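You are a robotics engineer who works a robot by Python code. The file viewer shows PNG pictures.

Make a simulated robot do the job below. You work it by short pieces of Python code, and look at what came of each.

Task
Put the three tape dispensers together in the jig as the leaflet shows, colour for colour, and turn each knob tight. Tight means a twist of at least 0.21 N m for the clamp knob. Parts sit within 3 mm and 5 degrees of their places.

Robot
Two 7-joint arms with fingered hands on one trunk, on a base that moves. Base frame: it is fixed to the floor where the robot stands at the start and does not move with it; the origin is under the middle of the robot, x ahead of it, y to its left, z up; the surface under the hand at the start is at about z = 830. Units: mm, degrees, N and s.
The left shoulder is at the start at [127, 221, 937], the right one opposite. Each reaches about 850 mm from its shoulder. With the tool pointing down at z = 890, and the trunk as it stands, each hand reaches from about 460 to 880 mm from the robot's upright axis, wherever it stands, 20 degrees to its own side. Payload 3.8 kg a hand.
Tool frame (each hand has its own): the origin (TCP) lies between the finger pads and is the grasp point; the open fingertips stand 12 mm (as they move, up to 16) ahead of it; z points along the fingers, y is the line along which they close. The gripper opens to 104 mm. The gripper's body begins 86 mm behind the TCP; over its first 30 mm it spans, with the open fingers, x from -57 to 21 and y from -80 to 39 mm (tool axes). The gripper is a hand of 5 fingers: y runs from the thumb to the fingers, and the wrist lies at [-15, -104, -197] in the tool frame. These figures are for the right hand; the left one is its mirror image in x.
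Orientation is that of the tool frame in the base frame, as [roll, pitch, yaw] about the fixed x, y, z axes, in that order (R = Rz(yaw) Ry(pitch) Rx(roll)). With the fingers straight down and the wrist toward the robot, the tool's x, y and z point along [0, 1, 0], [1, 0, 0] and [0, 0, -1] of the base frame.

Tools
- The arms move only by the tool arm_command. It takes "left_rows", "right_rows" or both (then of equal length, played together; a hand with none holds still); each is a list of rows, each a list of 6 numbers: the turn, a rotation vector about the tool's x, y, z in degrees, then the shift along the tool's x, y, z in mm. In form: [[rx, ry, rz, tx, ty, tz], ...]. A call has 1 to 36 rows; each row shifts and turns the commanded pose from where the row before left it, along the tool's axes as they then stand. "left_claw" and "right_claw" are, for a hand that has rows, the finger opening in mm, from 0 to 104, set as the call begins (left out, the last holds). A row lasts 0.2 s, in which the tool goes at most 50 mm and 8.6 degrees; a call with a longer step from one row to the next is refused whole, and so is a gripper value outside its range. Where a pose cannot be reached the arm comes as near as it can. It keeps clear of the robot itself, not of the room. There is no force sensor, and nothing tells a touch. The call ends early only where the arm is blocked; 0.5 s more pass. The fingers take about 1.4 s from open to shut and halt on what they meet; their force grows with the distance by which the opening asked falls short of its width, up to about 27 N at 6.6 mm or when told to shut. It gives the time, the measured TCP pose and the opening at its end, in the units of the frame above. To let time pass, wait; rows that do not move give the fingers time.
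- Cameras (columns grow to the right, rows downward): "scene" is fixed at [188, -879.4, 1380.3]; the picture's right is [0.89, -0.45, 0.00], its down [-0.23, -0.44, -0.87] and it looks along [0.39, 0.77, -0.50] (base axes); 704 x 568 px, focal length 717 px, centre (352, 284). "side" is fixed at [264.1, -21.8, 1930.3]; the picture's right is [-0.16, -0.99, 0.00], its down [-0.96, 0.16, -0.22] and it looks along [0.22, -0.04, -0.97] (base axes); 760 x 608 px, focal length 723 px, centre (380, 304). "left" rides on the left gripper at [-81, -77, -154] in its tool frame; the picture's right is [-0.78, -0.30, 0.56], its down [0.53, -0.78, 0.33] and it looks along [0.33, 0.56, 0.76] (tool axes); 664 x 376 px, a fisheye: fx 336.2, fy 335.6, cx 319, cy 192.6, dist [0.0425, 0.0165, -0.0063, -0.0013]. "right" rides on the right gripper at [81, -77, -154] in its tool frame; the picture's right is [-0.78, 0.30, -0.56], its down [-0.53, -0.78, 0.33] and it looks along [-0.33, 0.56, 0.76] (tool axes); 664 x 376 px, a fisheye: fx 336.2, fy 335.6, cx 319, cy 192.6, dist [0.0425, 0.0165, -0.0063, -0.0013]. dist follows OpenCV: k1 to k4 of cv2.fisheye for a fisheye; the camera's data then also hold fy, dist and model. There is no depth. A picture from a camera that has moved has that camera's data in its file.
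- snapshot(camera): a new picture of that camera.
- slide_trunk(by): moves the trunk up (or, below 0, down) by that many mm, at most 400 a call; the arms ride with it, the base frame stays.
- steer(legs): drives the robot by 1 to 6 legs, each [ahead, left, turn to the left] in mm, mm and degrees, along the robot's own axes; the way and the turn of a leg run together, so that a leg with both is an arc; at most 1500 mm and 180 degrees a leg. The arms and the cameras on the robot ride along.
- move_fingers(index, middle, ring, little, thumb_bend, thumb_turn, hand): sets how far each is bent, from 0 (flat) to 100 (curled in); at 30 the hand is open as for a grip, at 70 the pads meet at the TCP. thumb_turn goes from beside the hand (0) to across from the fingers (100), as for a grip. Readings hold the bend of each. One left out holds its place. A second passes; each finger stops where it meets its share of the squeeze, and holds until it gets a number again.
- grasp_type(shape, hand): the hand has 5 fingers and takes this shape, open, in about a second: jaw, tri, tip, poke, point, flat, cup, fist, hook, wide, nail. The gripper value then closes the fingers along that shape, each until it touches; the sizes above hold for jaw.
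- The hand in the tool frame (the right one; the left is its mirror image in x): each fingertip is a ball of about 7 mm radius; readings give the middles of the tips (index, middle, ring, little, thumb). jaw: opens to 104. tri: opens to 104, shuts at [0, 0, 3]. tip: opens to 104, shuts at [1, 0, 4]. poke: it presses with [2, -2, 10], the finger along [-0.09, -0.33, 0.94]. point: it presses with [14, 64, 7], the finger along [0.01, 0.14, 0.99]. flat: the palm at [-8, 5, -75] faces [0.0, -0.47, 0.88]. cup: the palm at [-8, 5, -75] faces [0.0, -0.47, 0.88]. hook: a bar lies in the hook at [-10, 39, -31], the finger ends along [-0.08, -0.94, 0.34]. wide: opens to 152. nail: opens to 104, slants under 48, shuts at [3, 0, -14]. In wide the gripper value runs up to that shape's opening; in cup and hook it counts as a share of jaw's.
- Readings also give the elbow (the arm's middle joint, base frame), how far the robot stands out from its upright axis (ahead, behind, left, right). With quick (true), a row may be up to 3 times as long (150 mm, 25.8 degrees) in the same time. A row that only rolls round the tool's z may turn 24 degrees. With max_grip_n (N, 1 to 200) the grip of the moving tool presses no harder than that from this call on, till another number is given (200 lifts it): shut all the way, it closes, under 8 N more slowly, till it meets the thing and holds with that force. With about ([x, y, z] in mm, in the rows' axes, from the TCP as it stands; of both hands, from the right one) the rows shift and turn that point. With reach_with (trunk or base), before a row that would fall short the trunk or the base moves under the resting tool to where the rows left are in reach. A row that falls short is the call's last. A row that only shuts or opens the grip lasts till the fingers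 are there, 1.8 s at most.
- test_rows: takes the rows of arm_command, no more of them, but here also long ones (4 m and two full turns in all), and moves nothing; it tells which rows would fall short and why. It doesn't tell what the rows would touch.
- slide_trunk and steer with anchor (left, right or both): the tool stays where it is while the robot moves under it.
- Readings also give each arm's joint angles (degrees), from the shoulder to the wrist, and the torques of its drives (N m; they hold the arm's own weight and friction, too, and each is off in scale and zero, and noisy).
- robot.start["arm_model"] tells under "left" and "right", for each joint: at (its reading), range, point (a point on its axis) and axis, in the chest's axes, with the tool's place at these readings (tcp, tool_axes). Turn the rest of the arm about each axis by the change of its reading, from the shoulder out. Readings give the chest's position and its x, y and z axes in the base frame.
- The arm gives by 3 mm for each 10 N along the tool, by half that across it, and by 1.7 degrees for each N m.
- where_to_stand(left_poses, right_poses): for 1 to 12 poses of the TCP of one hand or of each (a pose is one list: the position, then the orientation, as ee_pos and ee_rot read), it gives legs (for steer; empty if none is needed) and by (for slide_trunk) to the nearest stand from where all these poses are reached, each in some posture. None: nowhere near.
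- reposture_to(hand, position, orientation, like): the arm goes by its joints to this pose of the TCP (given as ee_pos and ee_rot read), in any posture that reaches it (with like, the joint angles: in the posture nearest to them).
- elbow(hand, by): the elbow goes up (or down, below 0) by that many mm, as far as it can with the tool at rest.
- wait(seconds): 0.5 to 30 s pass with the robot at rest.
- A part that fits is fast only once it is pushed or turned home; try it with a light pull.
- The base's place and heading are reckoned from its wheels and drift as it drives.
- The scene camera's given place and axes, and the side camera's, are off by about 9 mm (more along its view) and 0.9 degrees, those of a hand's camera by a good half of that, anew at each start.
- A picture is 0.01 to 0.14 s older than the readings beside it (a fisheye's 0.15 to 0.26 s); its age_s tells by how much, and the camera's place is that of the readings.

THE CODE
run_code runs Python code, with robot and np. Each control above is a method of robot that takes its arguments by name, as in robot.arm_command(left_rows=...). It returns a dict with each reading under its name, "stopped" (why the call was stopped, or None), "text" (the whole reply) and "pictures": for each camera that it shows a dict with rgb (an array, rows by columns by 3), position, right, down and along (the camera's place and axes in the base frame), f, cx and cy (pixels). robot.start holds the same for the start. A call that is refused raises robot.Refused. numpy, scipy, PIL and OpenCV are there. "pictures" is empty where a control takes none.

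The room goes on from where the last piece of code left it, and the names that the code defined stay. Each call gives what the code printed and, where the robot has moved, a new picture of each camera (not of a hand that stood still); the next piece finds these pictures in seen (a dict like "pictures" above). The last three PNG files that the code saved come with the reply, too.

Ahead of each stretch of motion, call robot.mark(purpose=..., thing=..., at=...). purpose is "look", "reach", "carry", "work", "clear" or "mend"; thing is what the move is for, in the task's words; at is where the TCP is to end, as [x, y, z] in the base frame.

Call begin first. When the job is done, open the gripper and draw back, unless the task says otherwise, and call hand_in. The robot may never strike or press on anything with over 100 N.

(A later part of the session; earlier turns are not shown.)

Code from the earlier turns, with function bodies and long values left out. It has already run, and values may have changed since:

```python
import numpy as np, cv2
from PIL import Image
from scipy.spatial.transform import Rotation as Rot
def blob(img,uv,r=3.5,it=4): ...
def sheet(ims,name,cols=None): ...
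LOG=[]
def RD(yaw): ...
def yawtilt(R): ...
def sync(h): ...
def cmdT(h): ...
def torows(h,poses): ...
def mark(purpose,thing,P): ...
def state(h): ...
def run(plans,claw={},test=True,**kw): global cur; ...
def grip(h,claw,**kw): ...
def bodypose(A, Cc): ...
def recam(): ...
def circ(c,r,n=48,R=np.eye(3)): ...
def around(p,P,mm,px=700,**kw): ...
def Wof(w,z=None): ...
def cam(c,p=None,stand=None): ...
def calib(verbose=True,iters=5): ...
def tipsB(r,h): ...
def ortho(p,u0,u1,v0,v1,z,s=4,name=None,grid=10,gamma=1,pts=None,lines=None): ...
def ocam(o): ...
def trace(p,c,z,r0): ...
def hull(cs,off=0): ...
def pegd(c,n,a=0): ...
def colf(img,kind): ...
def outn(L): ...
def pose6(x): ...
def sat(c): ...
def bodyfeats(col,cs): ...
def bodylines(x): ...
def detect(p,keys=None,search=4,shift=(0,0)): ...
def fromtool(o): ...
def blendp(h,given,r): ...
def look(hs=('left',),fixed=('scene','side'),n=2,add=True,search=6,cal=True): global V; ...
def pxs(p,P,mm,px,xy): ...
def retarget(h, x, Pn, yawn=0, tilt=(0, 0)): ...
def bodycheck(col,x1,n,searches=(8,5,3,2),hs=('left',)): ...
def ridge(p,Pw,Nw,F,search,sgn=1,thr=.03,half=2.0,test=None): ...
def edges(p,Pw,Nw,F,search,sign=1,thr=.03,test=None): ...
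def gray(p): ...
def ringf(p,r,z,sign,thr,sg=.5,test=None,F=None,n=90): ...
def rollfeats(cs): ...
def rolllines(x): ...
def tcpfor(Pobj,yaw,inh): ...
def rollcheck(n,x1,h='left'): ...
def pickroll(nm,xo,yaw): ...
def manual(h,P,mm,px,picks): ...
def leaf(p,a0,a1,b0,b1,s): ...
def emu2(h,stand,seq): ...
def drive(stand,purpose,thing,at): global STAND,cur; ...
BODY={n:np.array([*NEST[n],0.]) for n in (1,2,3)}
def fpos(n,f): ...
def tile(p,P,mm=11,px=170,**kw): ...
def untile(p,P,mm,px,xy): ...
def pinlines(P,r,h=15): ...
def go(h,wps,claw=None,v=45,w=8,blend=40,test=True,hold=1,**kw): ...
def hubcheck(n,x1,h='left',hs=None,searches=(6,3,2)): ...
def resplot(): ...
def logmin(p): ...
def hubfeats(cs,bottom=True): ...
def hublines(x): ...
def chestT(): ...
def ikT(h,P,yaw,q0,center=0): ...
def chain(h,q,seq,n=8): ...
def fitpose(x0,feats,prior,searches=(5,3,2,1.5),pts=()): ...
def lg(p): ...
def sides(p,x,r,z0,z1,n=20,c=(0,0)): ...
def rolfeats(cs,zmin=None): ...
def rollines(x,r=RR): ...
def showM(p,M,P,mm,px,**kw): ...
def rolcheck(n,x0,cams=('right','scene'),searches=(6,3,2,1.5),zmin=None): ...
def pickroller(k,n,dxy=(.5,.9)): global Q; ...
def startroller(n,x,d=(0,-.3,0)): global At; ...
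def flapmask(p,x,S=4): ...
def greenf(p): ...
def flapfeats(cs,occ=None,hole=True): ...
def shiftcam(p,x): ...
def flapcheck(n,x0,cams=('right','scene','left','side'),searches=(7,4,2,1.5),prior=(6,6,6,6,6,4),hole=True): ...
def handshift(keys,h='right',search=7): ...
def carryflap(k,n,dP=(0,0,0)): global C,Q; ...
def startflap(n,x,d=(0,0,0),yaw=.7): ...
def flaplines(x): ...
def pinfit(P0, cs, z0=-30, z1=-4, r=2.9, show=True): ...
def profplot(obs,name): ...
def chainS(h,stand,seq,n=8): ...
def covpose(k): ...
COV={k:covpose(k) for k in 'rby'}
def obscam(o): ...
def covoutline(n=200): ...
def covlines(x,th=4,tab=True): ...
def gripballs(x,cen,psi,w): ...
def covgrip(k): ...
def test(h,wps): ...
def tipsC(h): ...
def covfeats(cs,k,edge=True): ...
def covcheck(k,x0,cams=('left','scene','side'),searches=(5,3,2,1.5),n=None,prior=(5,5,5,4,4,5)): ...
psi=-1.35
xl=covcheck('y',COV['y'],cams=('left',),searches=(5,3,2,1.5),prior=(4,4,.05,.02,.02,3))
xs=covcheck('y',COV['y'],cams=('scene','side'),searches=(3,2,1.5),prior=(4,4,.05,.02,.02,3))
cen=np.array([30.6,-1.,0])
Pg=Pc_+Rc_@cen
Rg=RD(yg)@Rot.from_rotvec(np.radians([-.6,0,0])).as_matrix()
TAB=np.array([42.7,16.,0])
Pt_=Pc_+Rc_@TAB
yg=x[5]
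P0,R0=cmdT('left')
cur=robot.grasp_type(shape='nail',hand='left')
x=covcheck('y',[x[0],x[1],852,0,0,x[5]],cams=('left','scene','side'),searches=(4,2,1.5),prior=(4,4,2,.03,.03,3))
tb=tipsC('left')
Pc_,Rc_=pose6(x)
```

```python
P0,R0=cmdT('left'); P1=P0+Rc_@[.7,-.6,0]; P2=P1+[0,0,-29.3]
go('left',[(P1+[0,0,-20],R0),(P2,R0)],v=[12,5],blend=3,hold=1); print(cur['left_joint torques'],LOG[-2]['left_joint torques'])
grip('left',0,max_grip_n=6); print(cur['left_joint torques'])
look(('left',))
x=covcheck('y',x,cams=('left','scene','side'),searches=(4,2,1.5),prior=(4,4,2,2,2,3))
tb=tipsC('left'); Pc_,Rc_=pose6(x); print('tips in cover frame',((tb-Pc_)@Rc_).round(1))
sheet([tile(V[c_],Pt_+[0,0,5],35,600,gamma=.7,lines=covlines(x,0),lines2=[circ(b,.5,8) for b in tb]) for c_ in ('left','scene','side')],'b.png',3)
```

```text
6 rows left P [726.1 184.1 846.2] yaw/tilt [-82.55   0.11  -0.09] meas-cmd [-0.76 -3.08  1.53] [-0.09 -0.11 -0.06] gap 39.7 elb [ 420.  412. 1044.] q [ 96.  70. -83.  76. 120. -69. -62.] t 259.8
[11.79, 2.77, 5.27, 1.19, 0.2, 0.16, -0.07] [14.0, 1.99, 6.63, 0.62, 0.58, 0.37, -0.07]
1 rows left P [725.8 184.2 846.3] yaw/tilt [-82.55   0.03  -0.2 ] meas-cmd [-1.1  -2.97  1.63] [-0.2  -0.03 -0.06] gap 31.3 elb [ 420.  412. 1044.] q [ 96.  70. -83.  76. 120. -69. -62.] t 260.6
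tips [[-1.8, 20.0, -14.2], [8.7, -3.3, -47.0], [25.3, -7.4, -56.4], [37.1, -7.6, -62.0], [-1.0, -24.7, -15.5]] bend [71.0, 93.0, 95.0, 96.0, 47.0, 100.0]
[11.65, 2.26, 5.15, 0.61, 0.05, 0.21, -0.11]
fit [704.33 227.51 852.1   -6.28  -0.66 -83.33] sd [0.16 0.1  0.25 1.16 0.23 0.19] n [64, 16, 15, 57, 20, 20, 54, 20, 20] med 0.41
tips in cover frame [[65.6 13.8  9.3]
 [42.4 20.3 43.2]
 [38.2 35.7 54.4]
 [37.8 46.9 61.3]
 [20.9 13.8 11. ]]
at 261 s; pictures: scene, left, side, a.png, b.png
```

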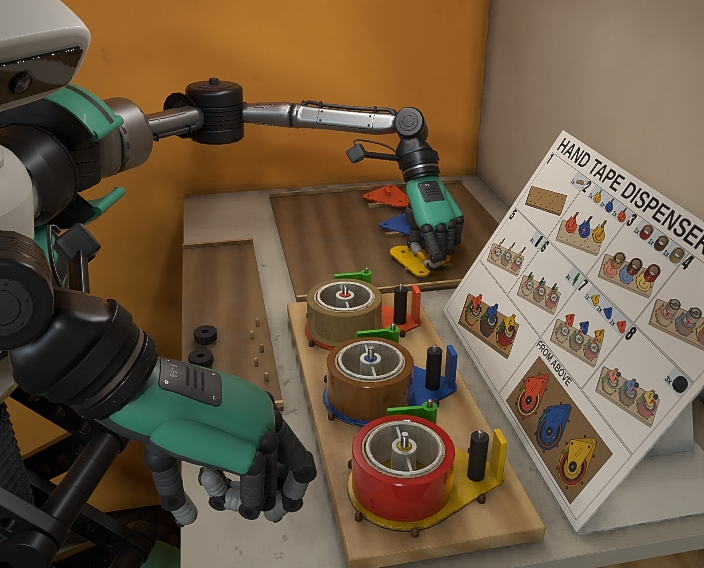

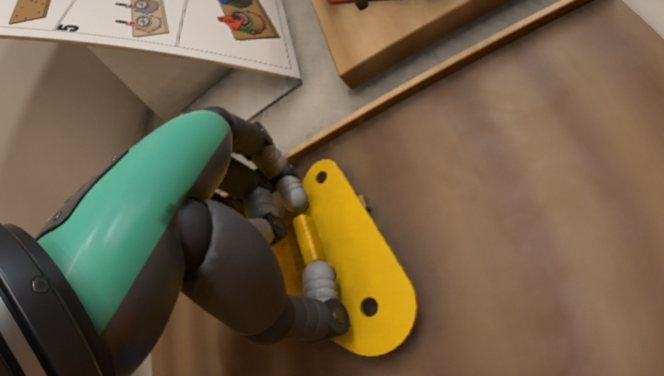

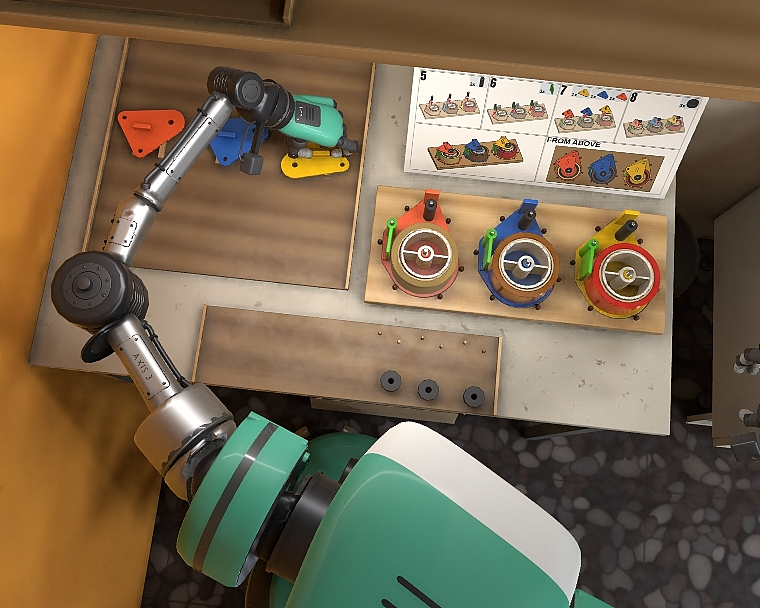

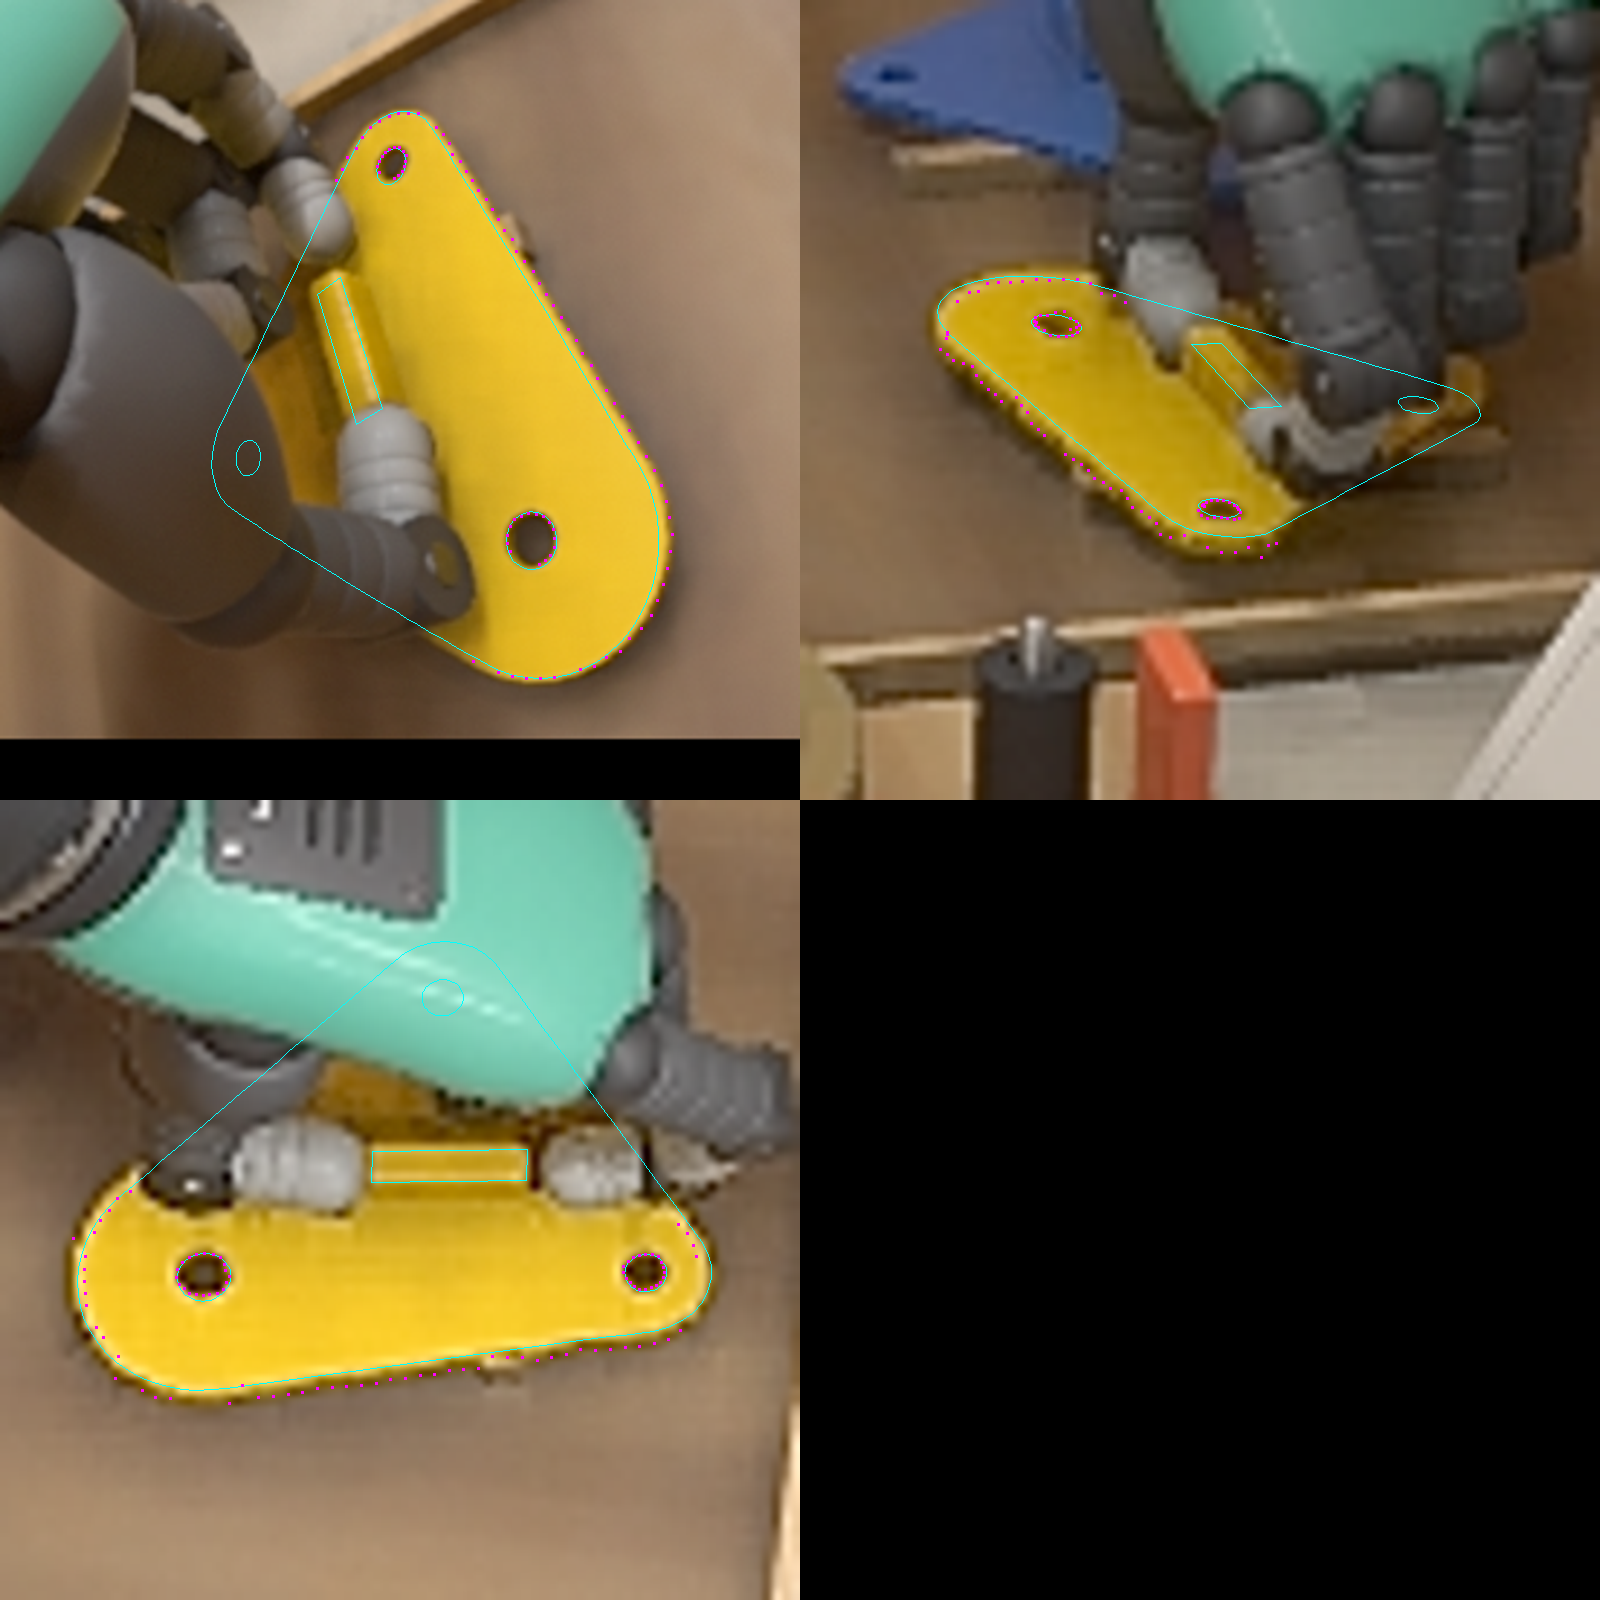

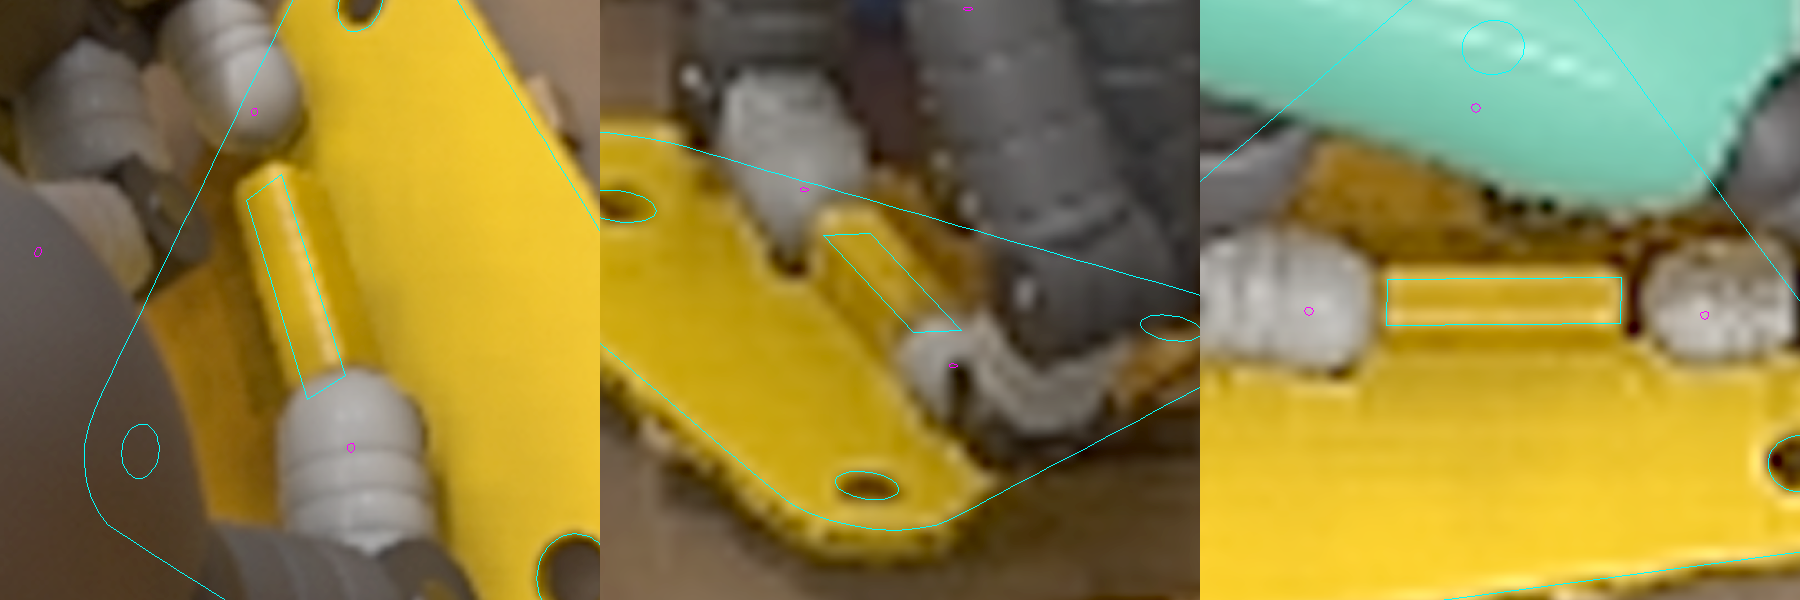

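```python
run({'left':[cmdT('left')]*2},{'left':0},False,max_grip_n=11); print(cur['left_fingertips'],cur['left_bend'],cur['left_joint torques'])
look(('left',))
x=covcheck('y',[x[0],x[1],852,0,0,x[5]],cams=('left','scene','side'),searches=(4,2,1.5),prior=(4,4,2,.05,2,3))
tb=tipsC('left'); Pc_,Rc_=pose6(x); print('tips in cover frame',((tb-Pc_)@Rc_).round(1))
sheet([tile(V[c_],Pt_+[0,0,5],35,600,gamma=.7,lines=covlines(x,0),lines2=[circ(b,.5,8) for b in tb]) for c_ in ('left','scene','side')],'a.png',3)
```

```text
2 rows left P [726.7 185.6 846. ] yaw/tilt [-82.55   0.11  -0.09] meas-cmd [-0.24 -1.59  1.33] [-0.09 -0.11 -0.06] gap 22.4 elb [ 420.  412. 1044.] q [ 96.  70. -83.  76. 120. -69. -62.] t 261.5
[[-2.9, 16.4, -14.2], [9.8, -3.8, -49.5], [25.2, -7.2, -58.5], [36.4, -7.8, -65.3], [-2.3, -22.4, -15.1]] [72.0, 95.0, 97.0, 98.0, 50.0, 100.0] [12.23, 1.71, 5.06, 0.93, 0.15, 0.21, -0.07]
fit [705.3  229.18 850.96  -0.01  -0.62 -83.38] sd [0.17 0.15 0.29 0.05 0.26 0.18] n [54, 9, 18, 53, 18, 20, 54, 20, 20] med 0.63
tips in cover frame [[62.3 13.5  8.6]
 [42.2 25.8 44.1]
 [38.7 41.2 53.2]
 [38.  52.4 60. ]
 [23.5 13.5  9.9]]
at 261 s; pictures: scene, left, side, a.png
```

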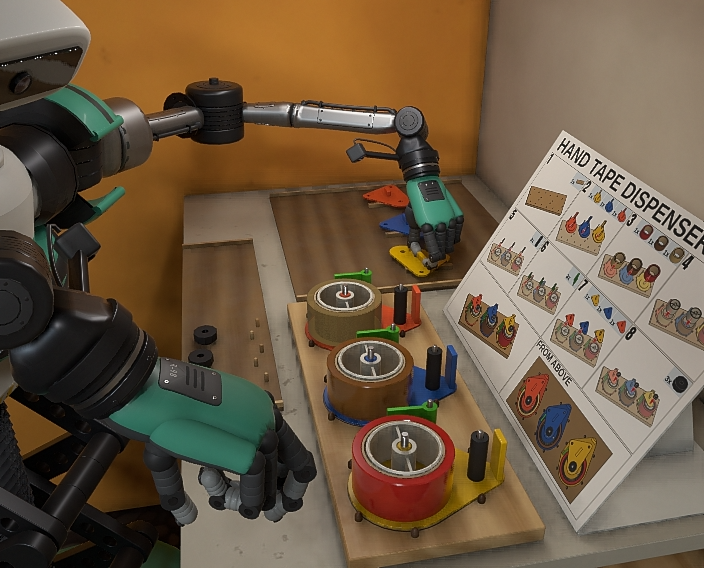

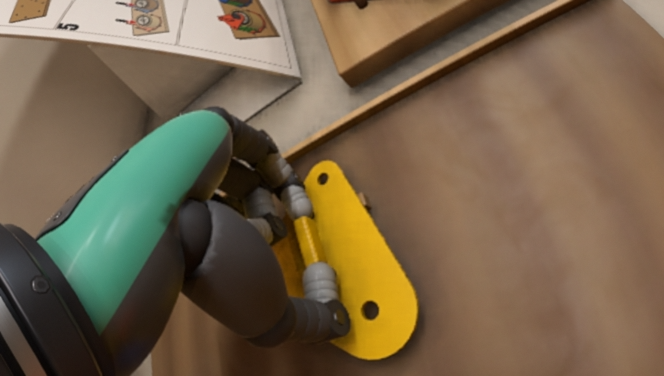

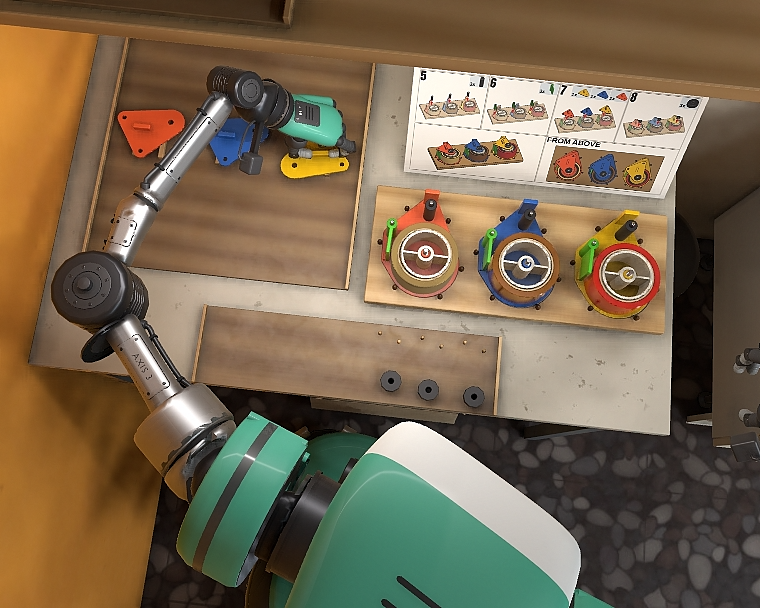

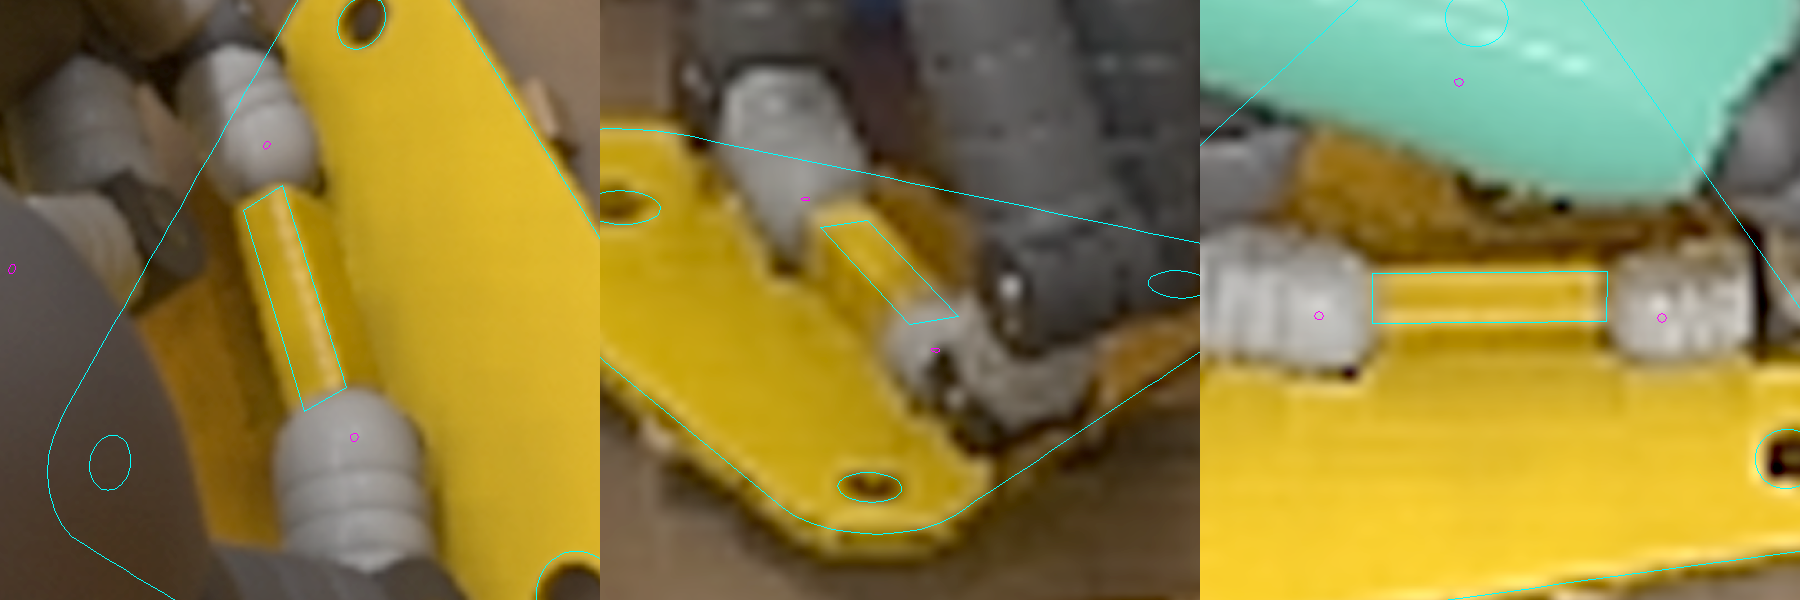

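```python
x00=x.copy(); P0,R0=cmdT('left'); Pp=np.array([*BODY[3][:2],908])+TAB
mark('carry','yellow cover',Pp)
go('left',[(P0+[0,0,13.5],R0)],v=6,hold=2); print(cur['left_fingertips'])
look(('left',))
TH_=10
x=covcheck('y',x+[0,0,12,0,0,0],cams=('left','scene','side'),searches=(6,4,2,1.5),prior=(4,4,3,3,3,3))
tb=tipsC('left'); Pc_,Rc_=pose6(x); print('tips in cover frame',((tb-Pc_)@Rc_).round(1))
```

```text
6 rows left P [726.4 185.8 857.4] yaw/tilt [-82.55  -0.01   0.1 ] meas-cmd [-0.51 -1.35 -0.77] [ 0.1   0.01 -0.06] gap 21.9 elb [ 421.  411. 1048.] q [ 97.  70. -82.  76. 119. -71. -62.] t 262.8
[[-2.8, 17.1, -13.5], [9.0, -2.1, -59.0], [25.5, -4.8, -65.4], [37.7, -5.6, -70.9], [-2.9, -22.2, -14.4]]
fit [703.3  227.78 862.61  -6.58   0.19 -82.25] sd [0.18 0.14 0.25 1.19 0.24 0.22] n [59, 15, 15, 59, 20, 20, 53, 20, 20] med 0.46
tips in cover frame [[61.8 13.3 10.1]
 [42.6 19.9 56.6]
 [39.9 35.6 64.9]
 [39.2 47.  71.7]
 [22.5 13.3 10.9]]
at 263 s; pictures: scene, left, side, a.png
```

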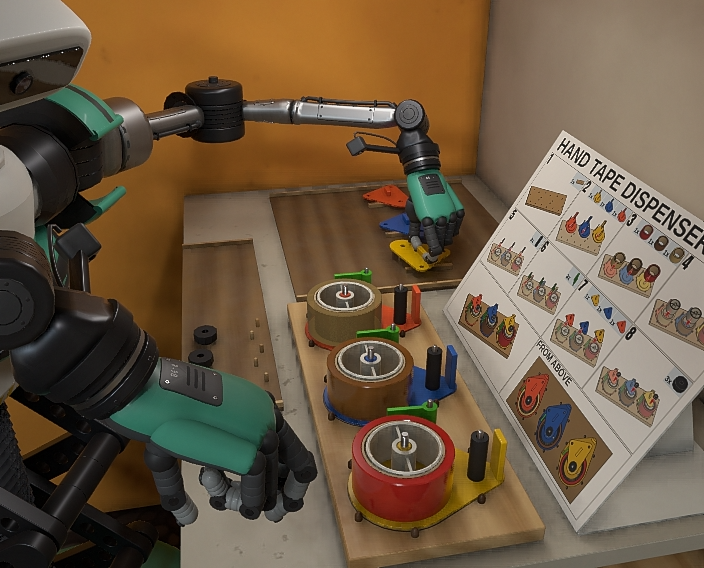

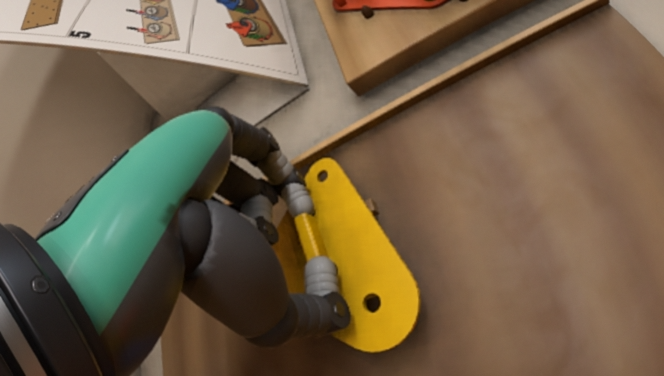

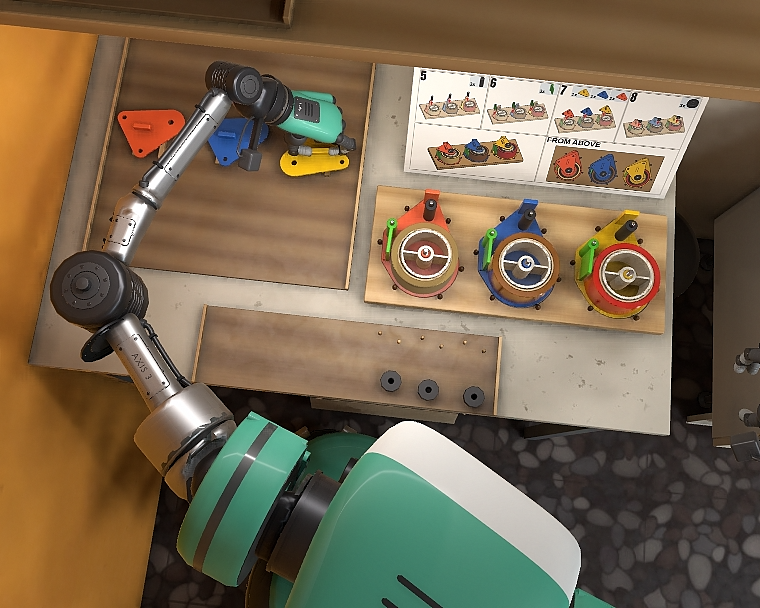

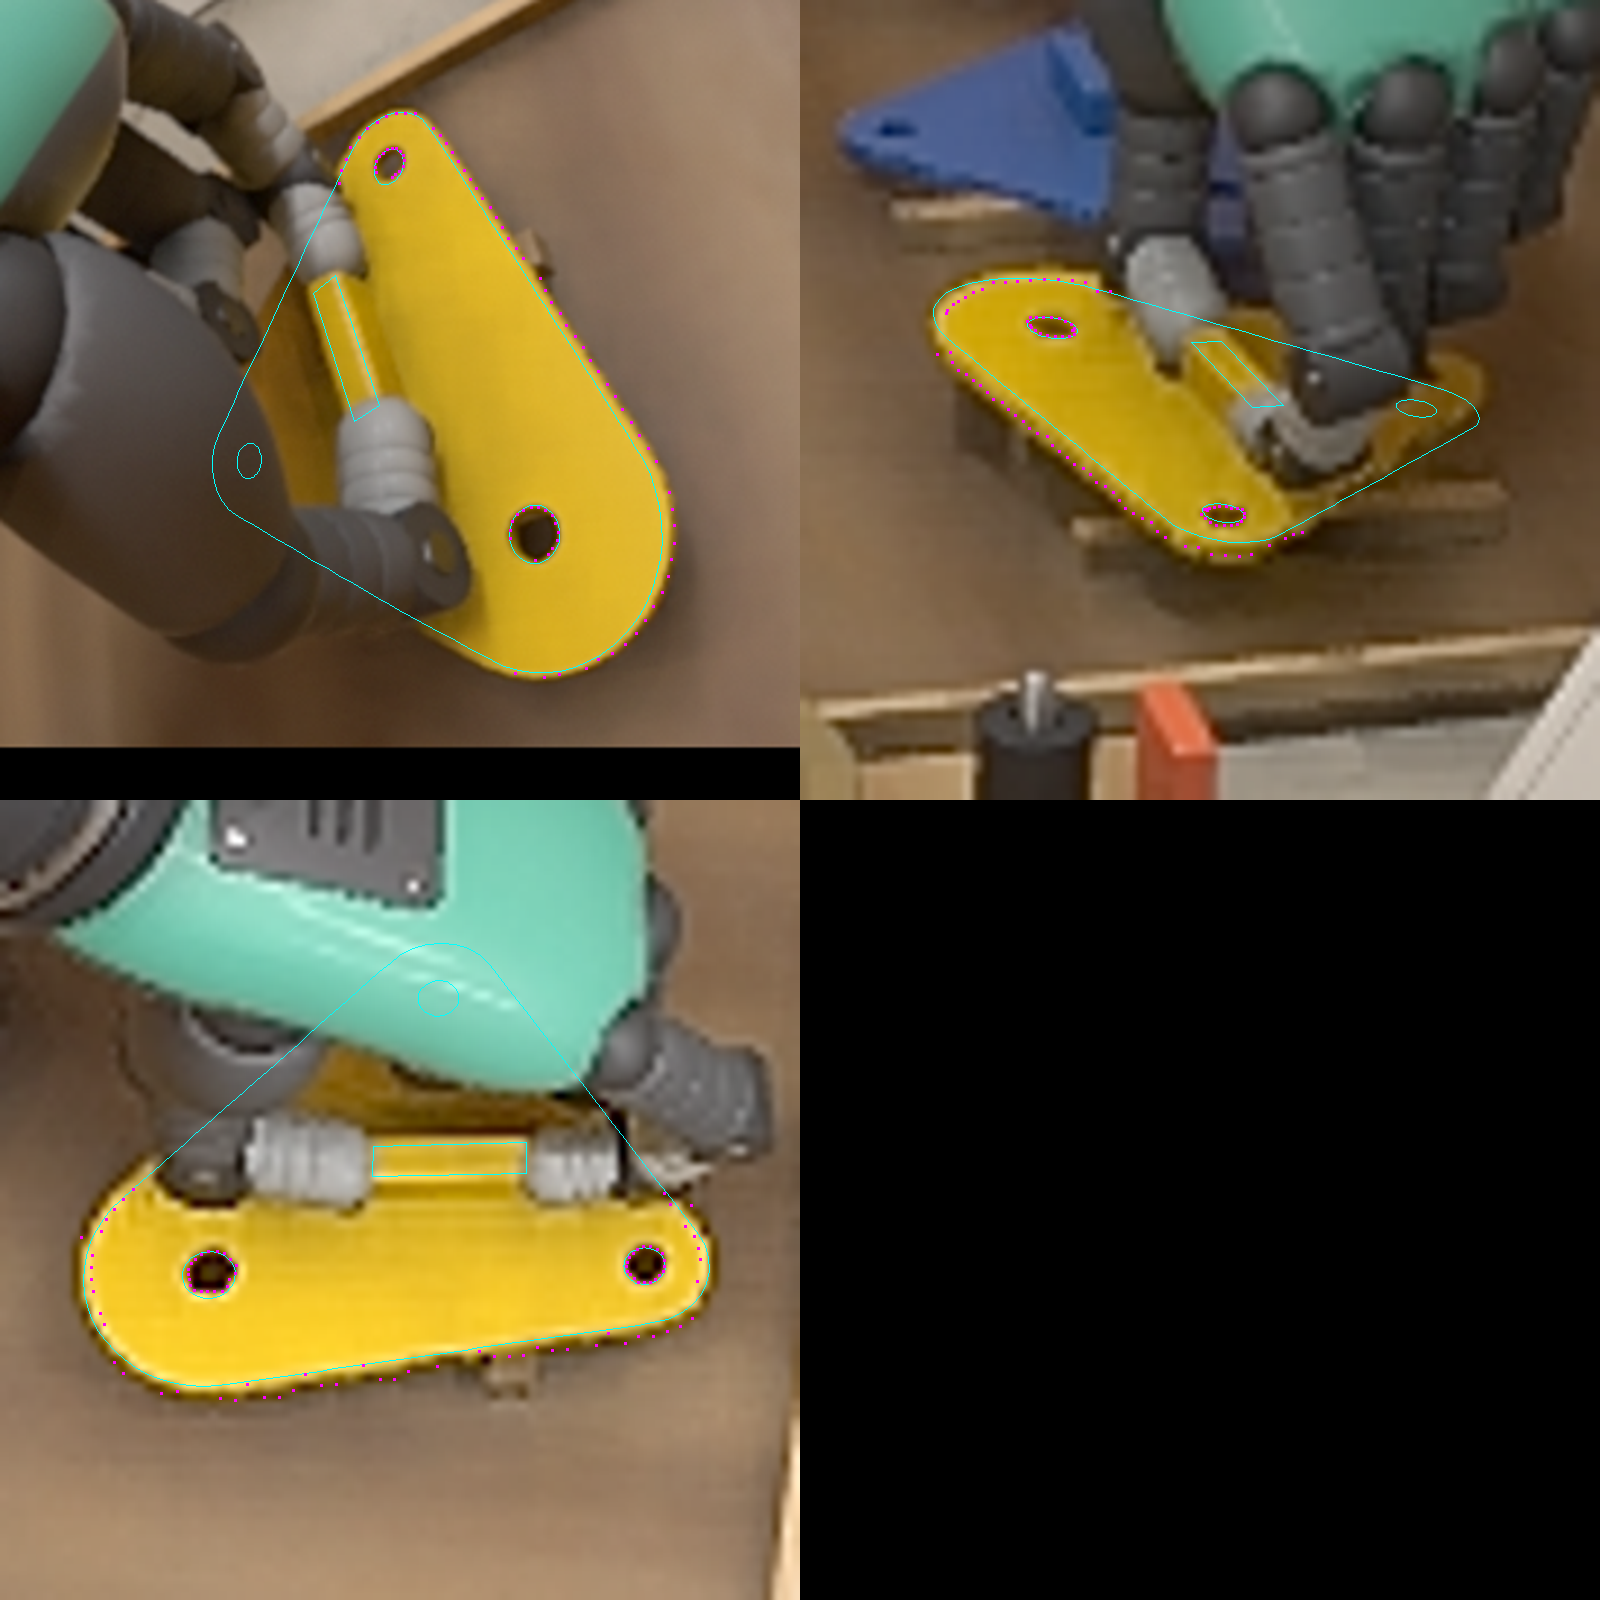

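```python
im0=V['left']['rgb'].copy()
cur=robot.wait(seconds=1.0); LOG.append(cur)
look(('left',)); im1=V['left']['rgb']
g=lambda im:im.astype(np.float32).max(2)
for uv in ((372,302),(322,175)): print(blob(g(im0),uv,12),blob(g(im1),uv,12))
sheet([Image.fromarray(i).crop((240,130,450,376)).resize((840,984),Image.BICUBIC) for i in (im0,im1)],'a.png'); print(cur['left_fingertips'],cur['left_finger_gap'])
```

```text
[372.2  302.86] [372.17 302.84]
[322.47 176.05] [322.46 176.04]
[[-2.8, 17.1, -13.5], [9.0, -2.1, -59.0], [25.5, -4.8, -65.4], [37.7, -5.6, -70.9], [-2.9, -22.2, -14.4]] 21.9
at 264 s; pictures: scene, side, a.png
```

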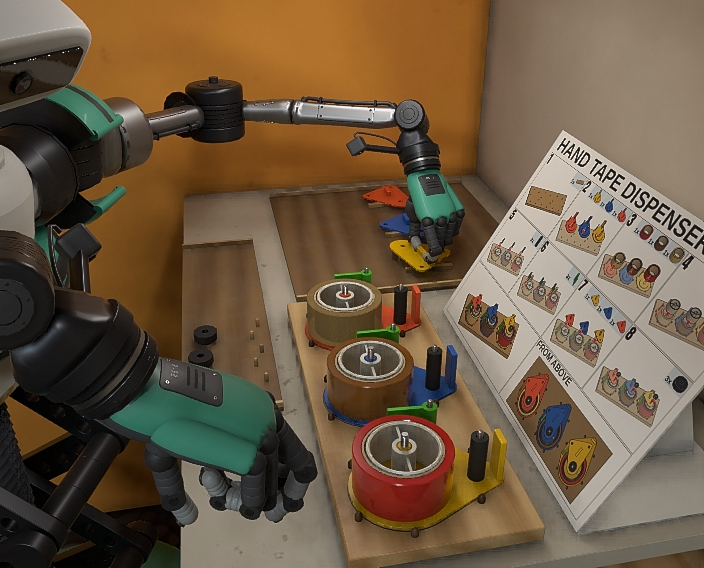

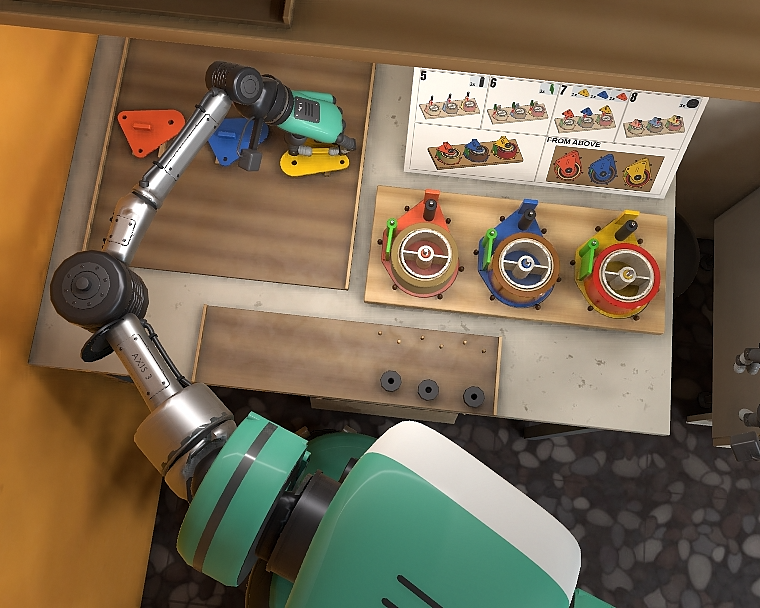

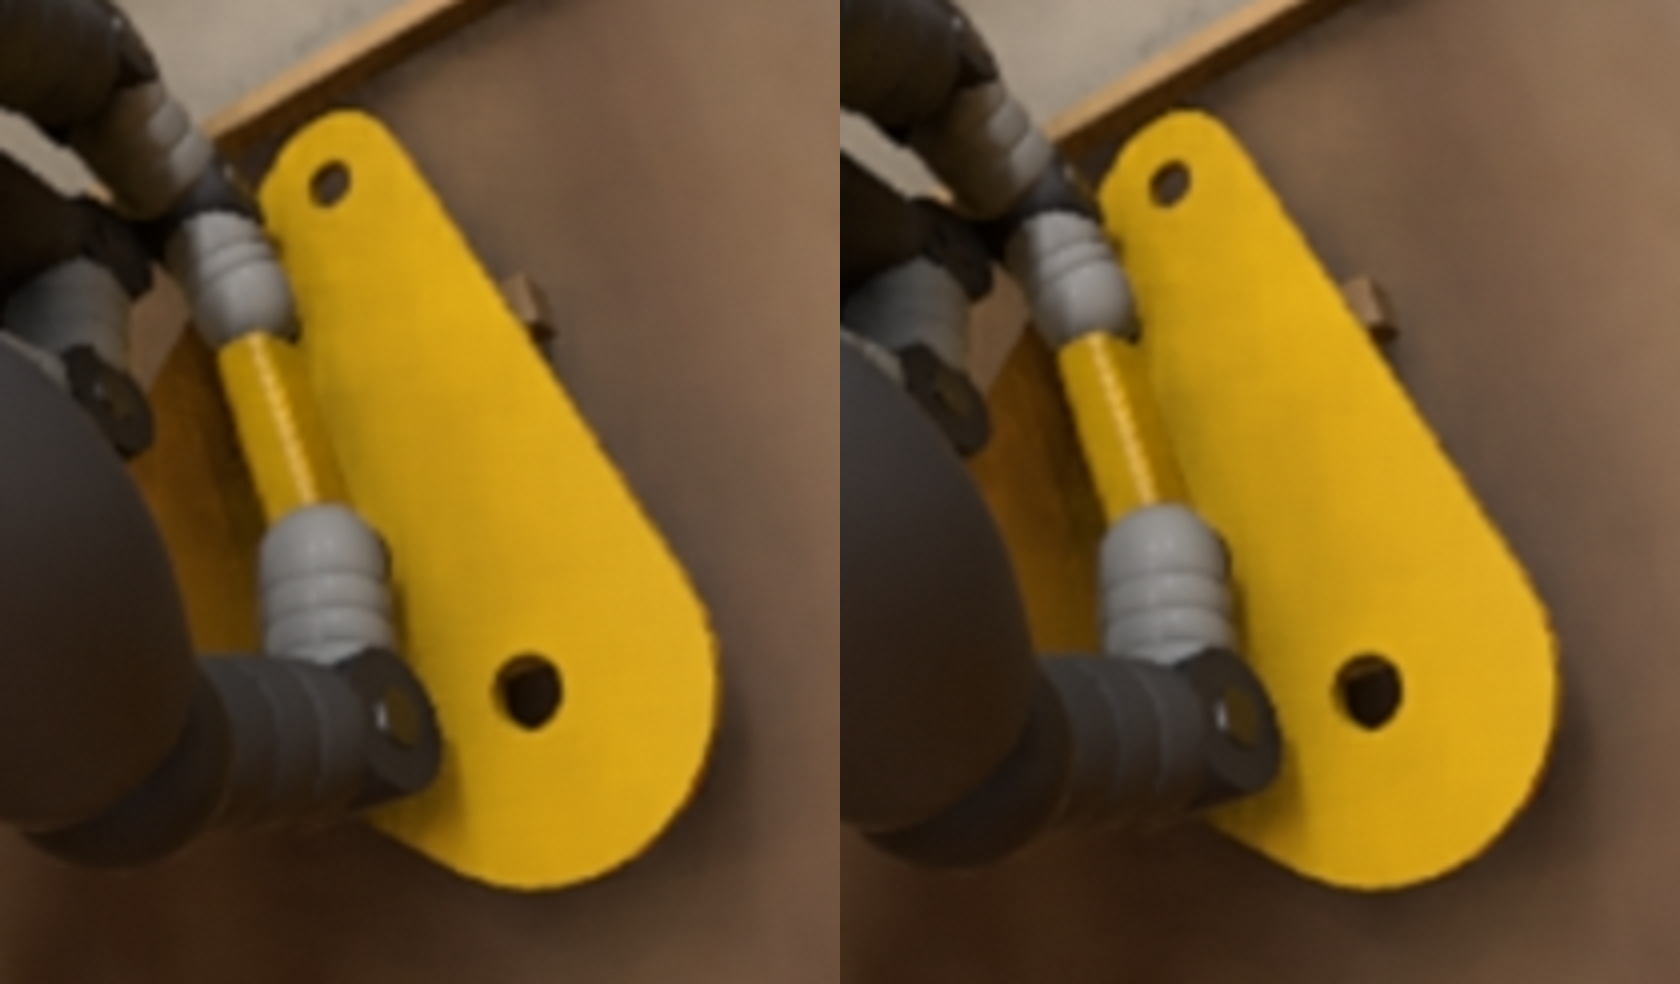

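```python
x=covcheck('y',[x[0],x[1],x[2],0,0,x[5]],cams=('left','scene','side'),searches=(3,2,1.5),prior=(4,4,3,.05,3,3))
S=fpos(3,'S'); Ph,Rh=retarget('left',x,[S[0],S[1],935],yawn=BODY[3][2]); P0,R0=cmdT('left'); print(Ph,yawtilt(Rh))
go('left',[(P0+[0,0,92],R0),(Ph+[0,0,18],Rh),(Ph,Rh)],v=[25,40,10],w=7,blend=[35,12],hold=2)
look(('left','right'))
x=covcheck('y',[S[0],S[1],935,0,0,BODY[3][2]],cams=('left','scene','side','right'),searches=(6,4,2,1.5),n=3)
```

```text
fit [703.62 227.71 862.49  -0.01   0.03 -82.66] sd [0.15 0.11 0.29 0.05 0.25 0.16] n [62, 14, 16, 60, 20, 20, 51, 20, 20] med 0.62
[ 608.35 -274.13  930.74] [-0.94  0.03  0.01]
22 rows left P [ 606.8 -275.8  930.6] yaw/tilt [-0.95 -0.1   0.1 ] meas-cmd [-1.6  -1.69 -0.1 ] [ 0.1   0.13 -0.01] gap 21.7 elb [ 465.   67. 1114.] q [115.  -2. -94.  65.  65. -89.  87.] t 268.3
obs left 3 median px err [-2.56  1.96]
obs right 6 median px err [-1.11 -1.17]
rms 1.01 E [-0.89  5.46  5.96 -0.57  0.04 -0.38] [-0.72 -1.71  1.06  0.6   0.39 -0.13] z 5.81 W [-0.01 -0.12 -0.17] sd 1.0283016399223839 [0.67 1.23 0.1 ] last n [ 0.7   0.1  -0.59 -0.01  0.14 -0.24]
fit [ 563.25 -291.13  939.47    2.02    2.14   -2.99] sd [0.15 0.12 0.27 0.74 0.21 0.16] n [49, 12, 8, 38, 3, 4, 17, 3, 81, 20, 8] med 0.52
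S [-1.73  0.24 10.47]  A [-1.87 -2.22 15.63]  C [ 0.03 -1.15 18.9 ]
at 268 s; pictures: scene, left, side, a.png
```

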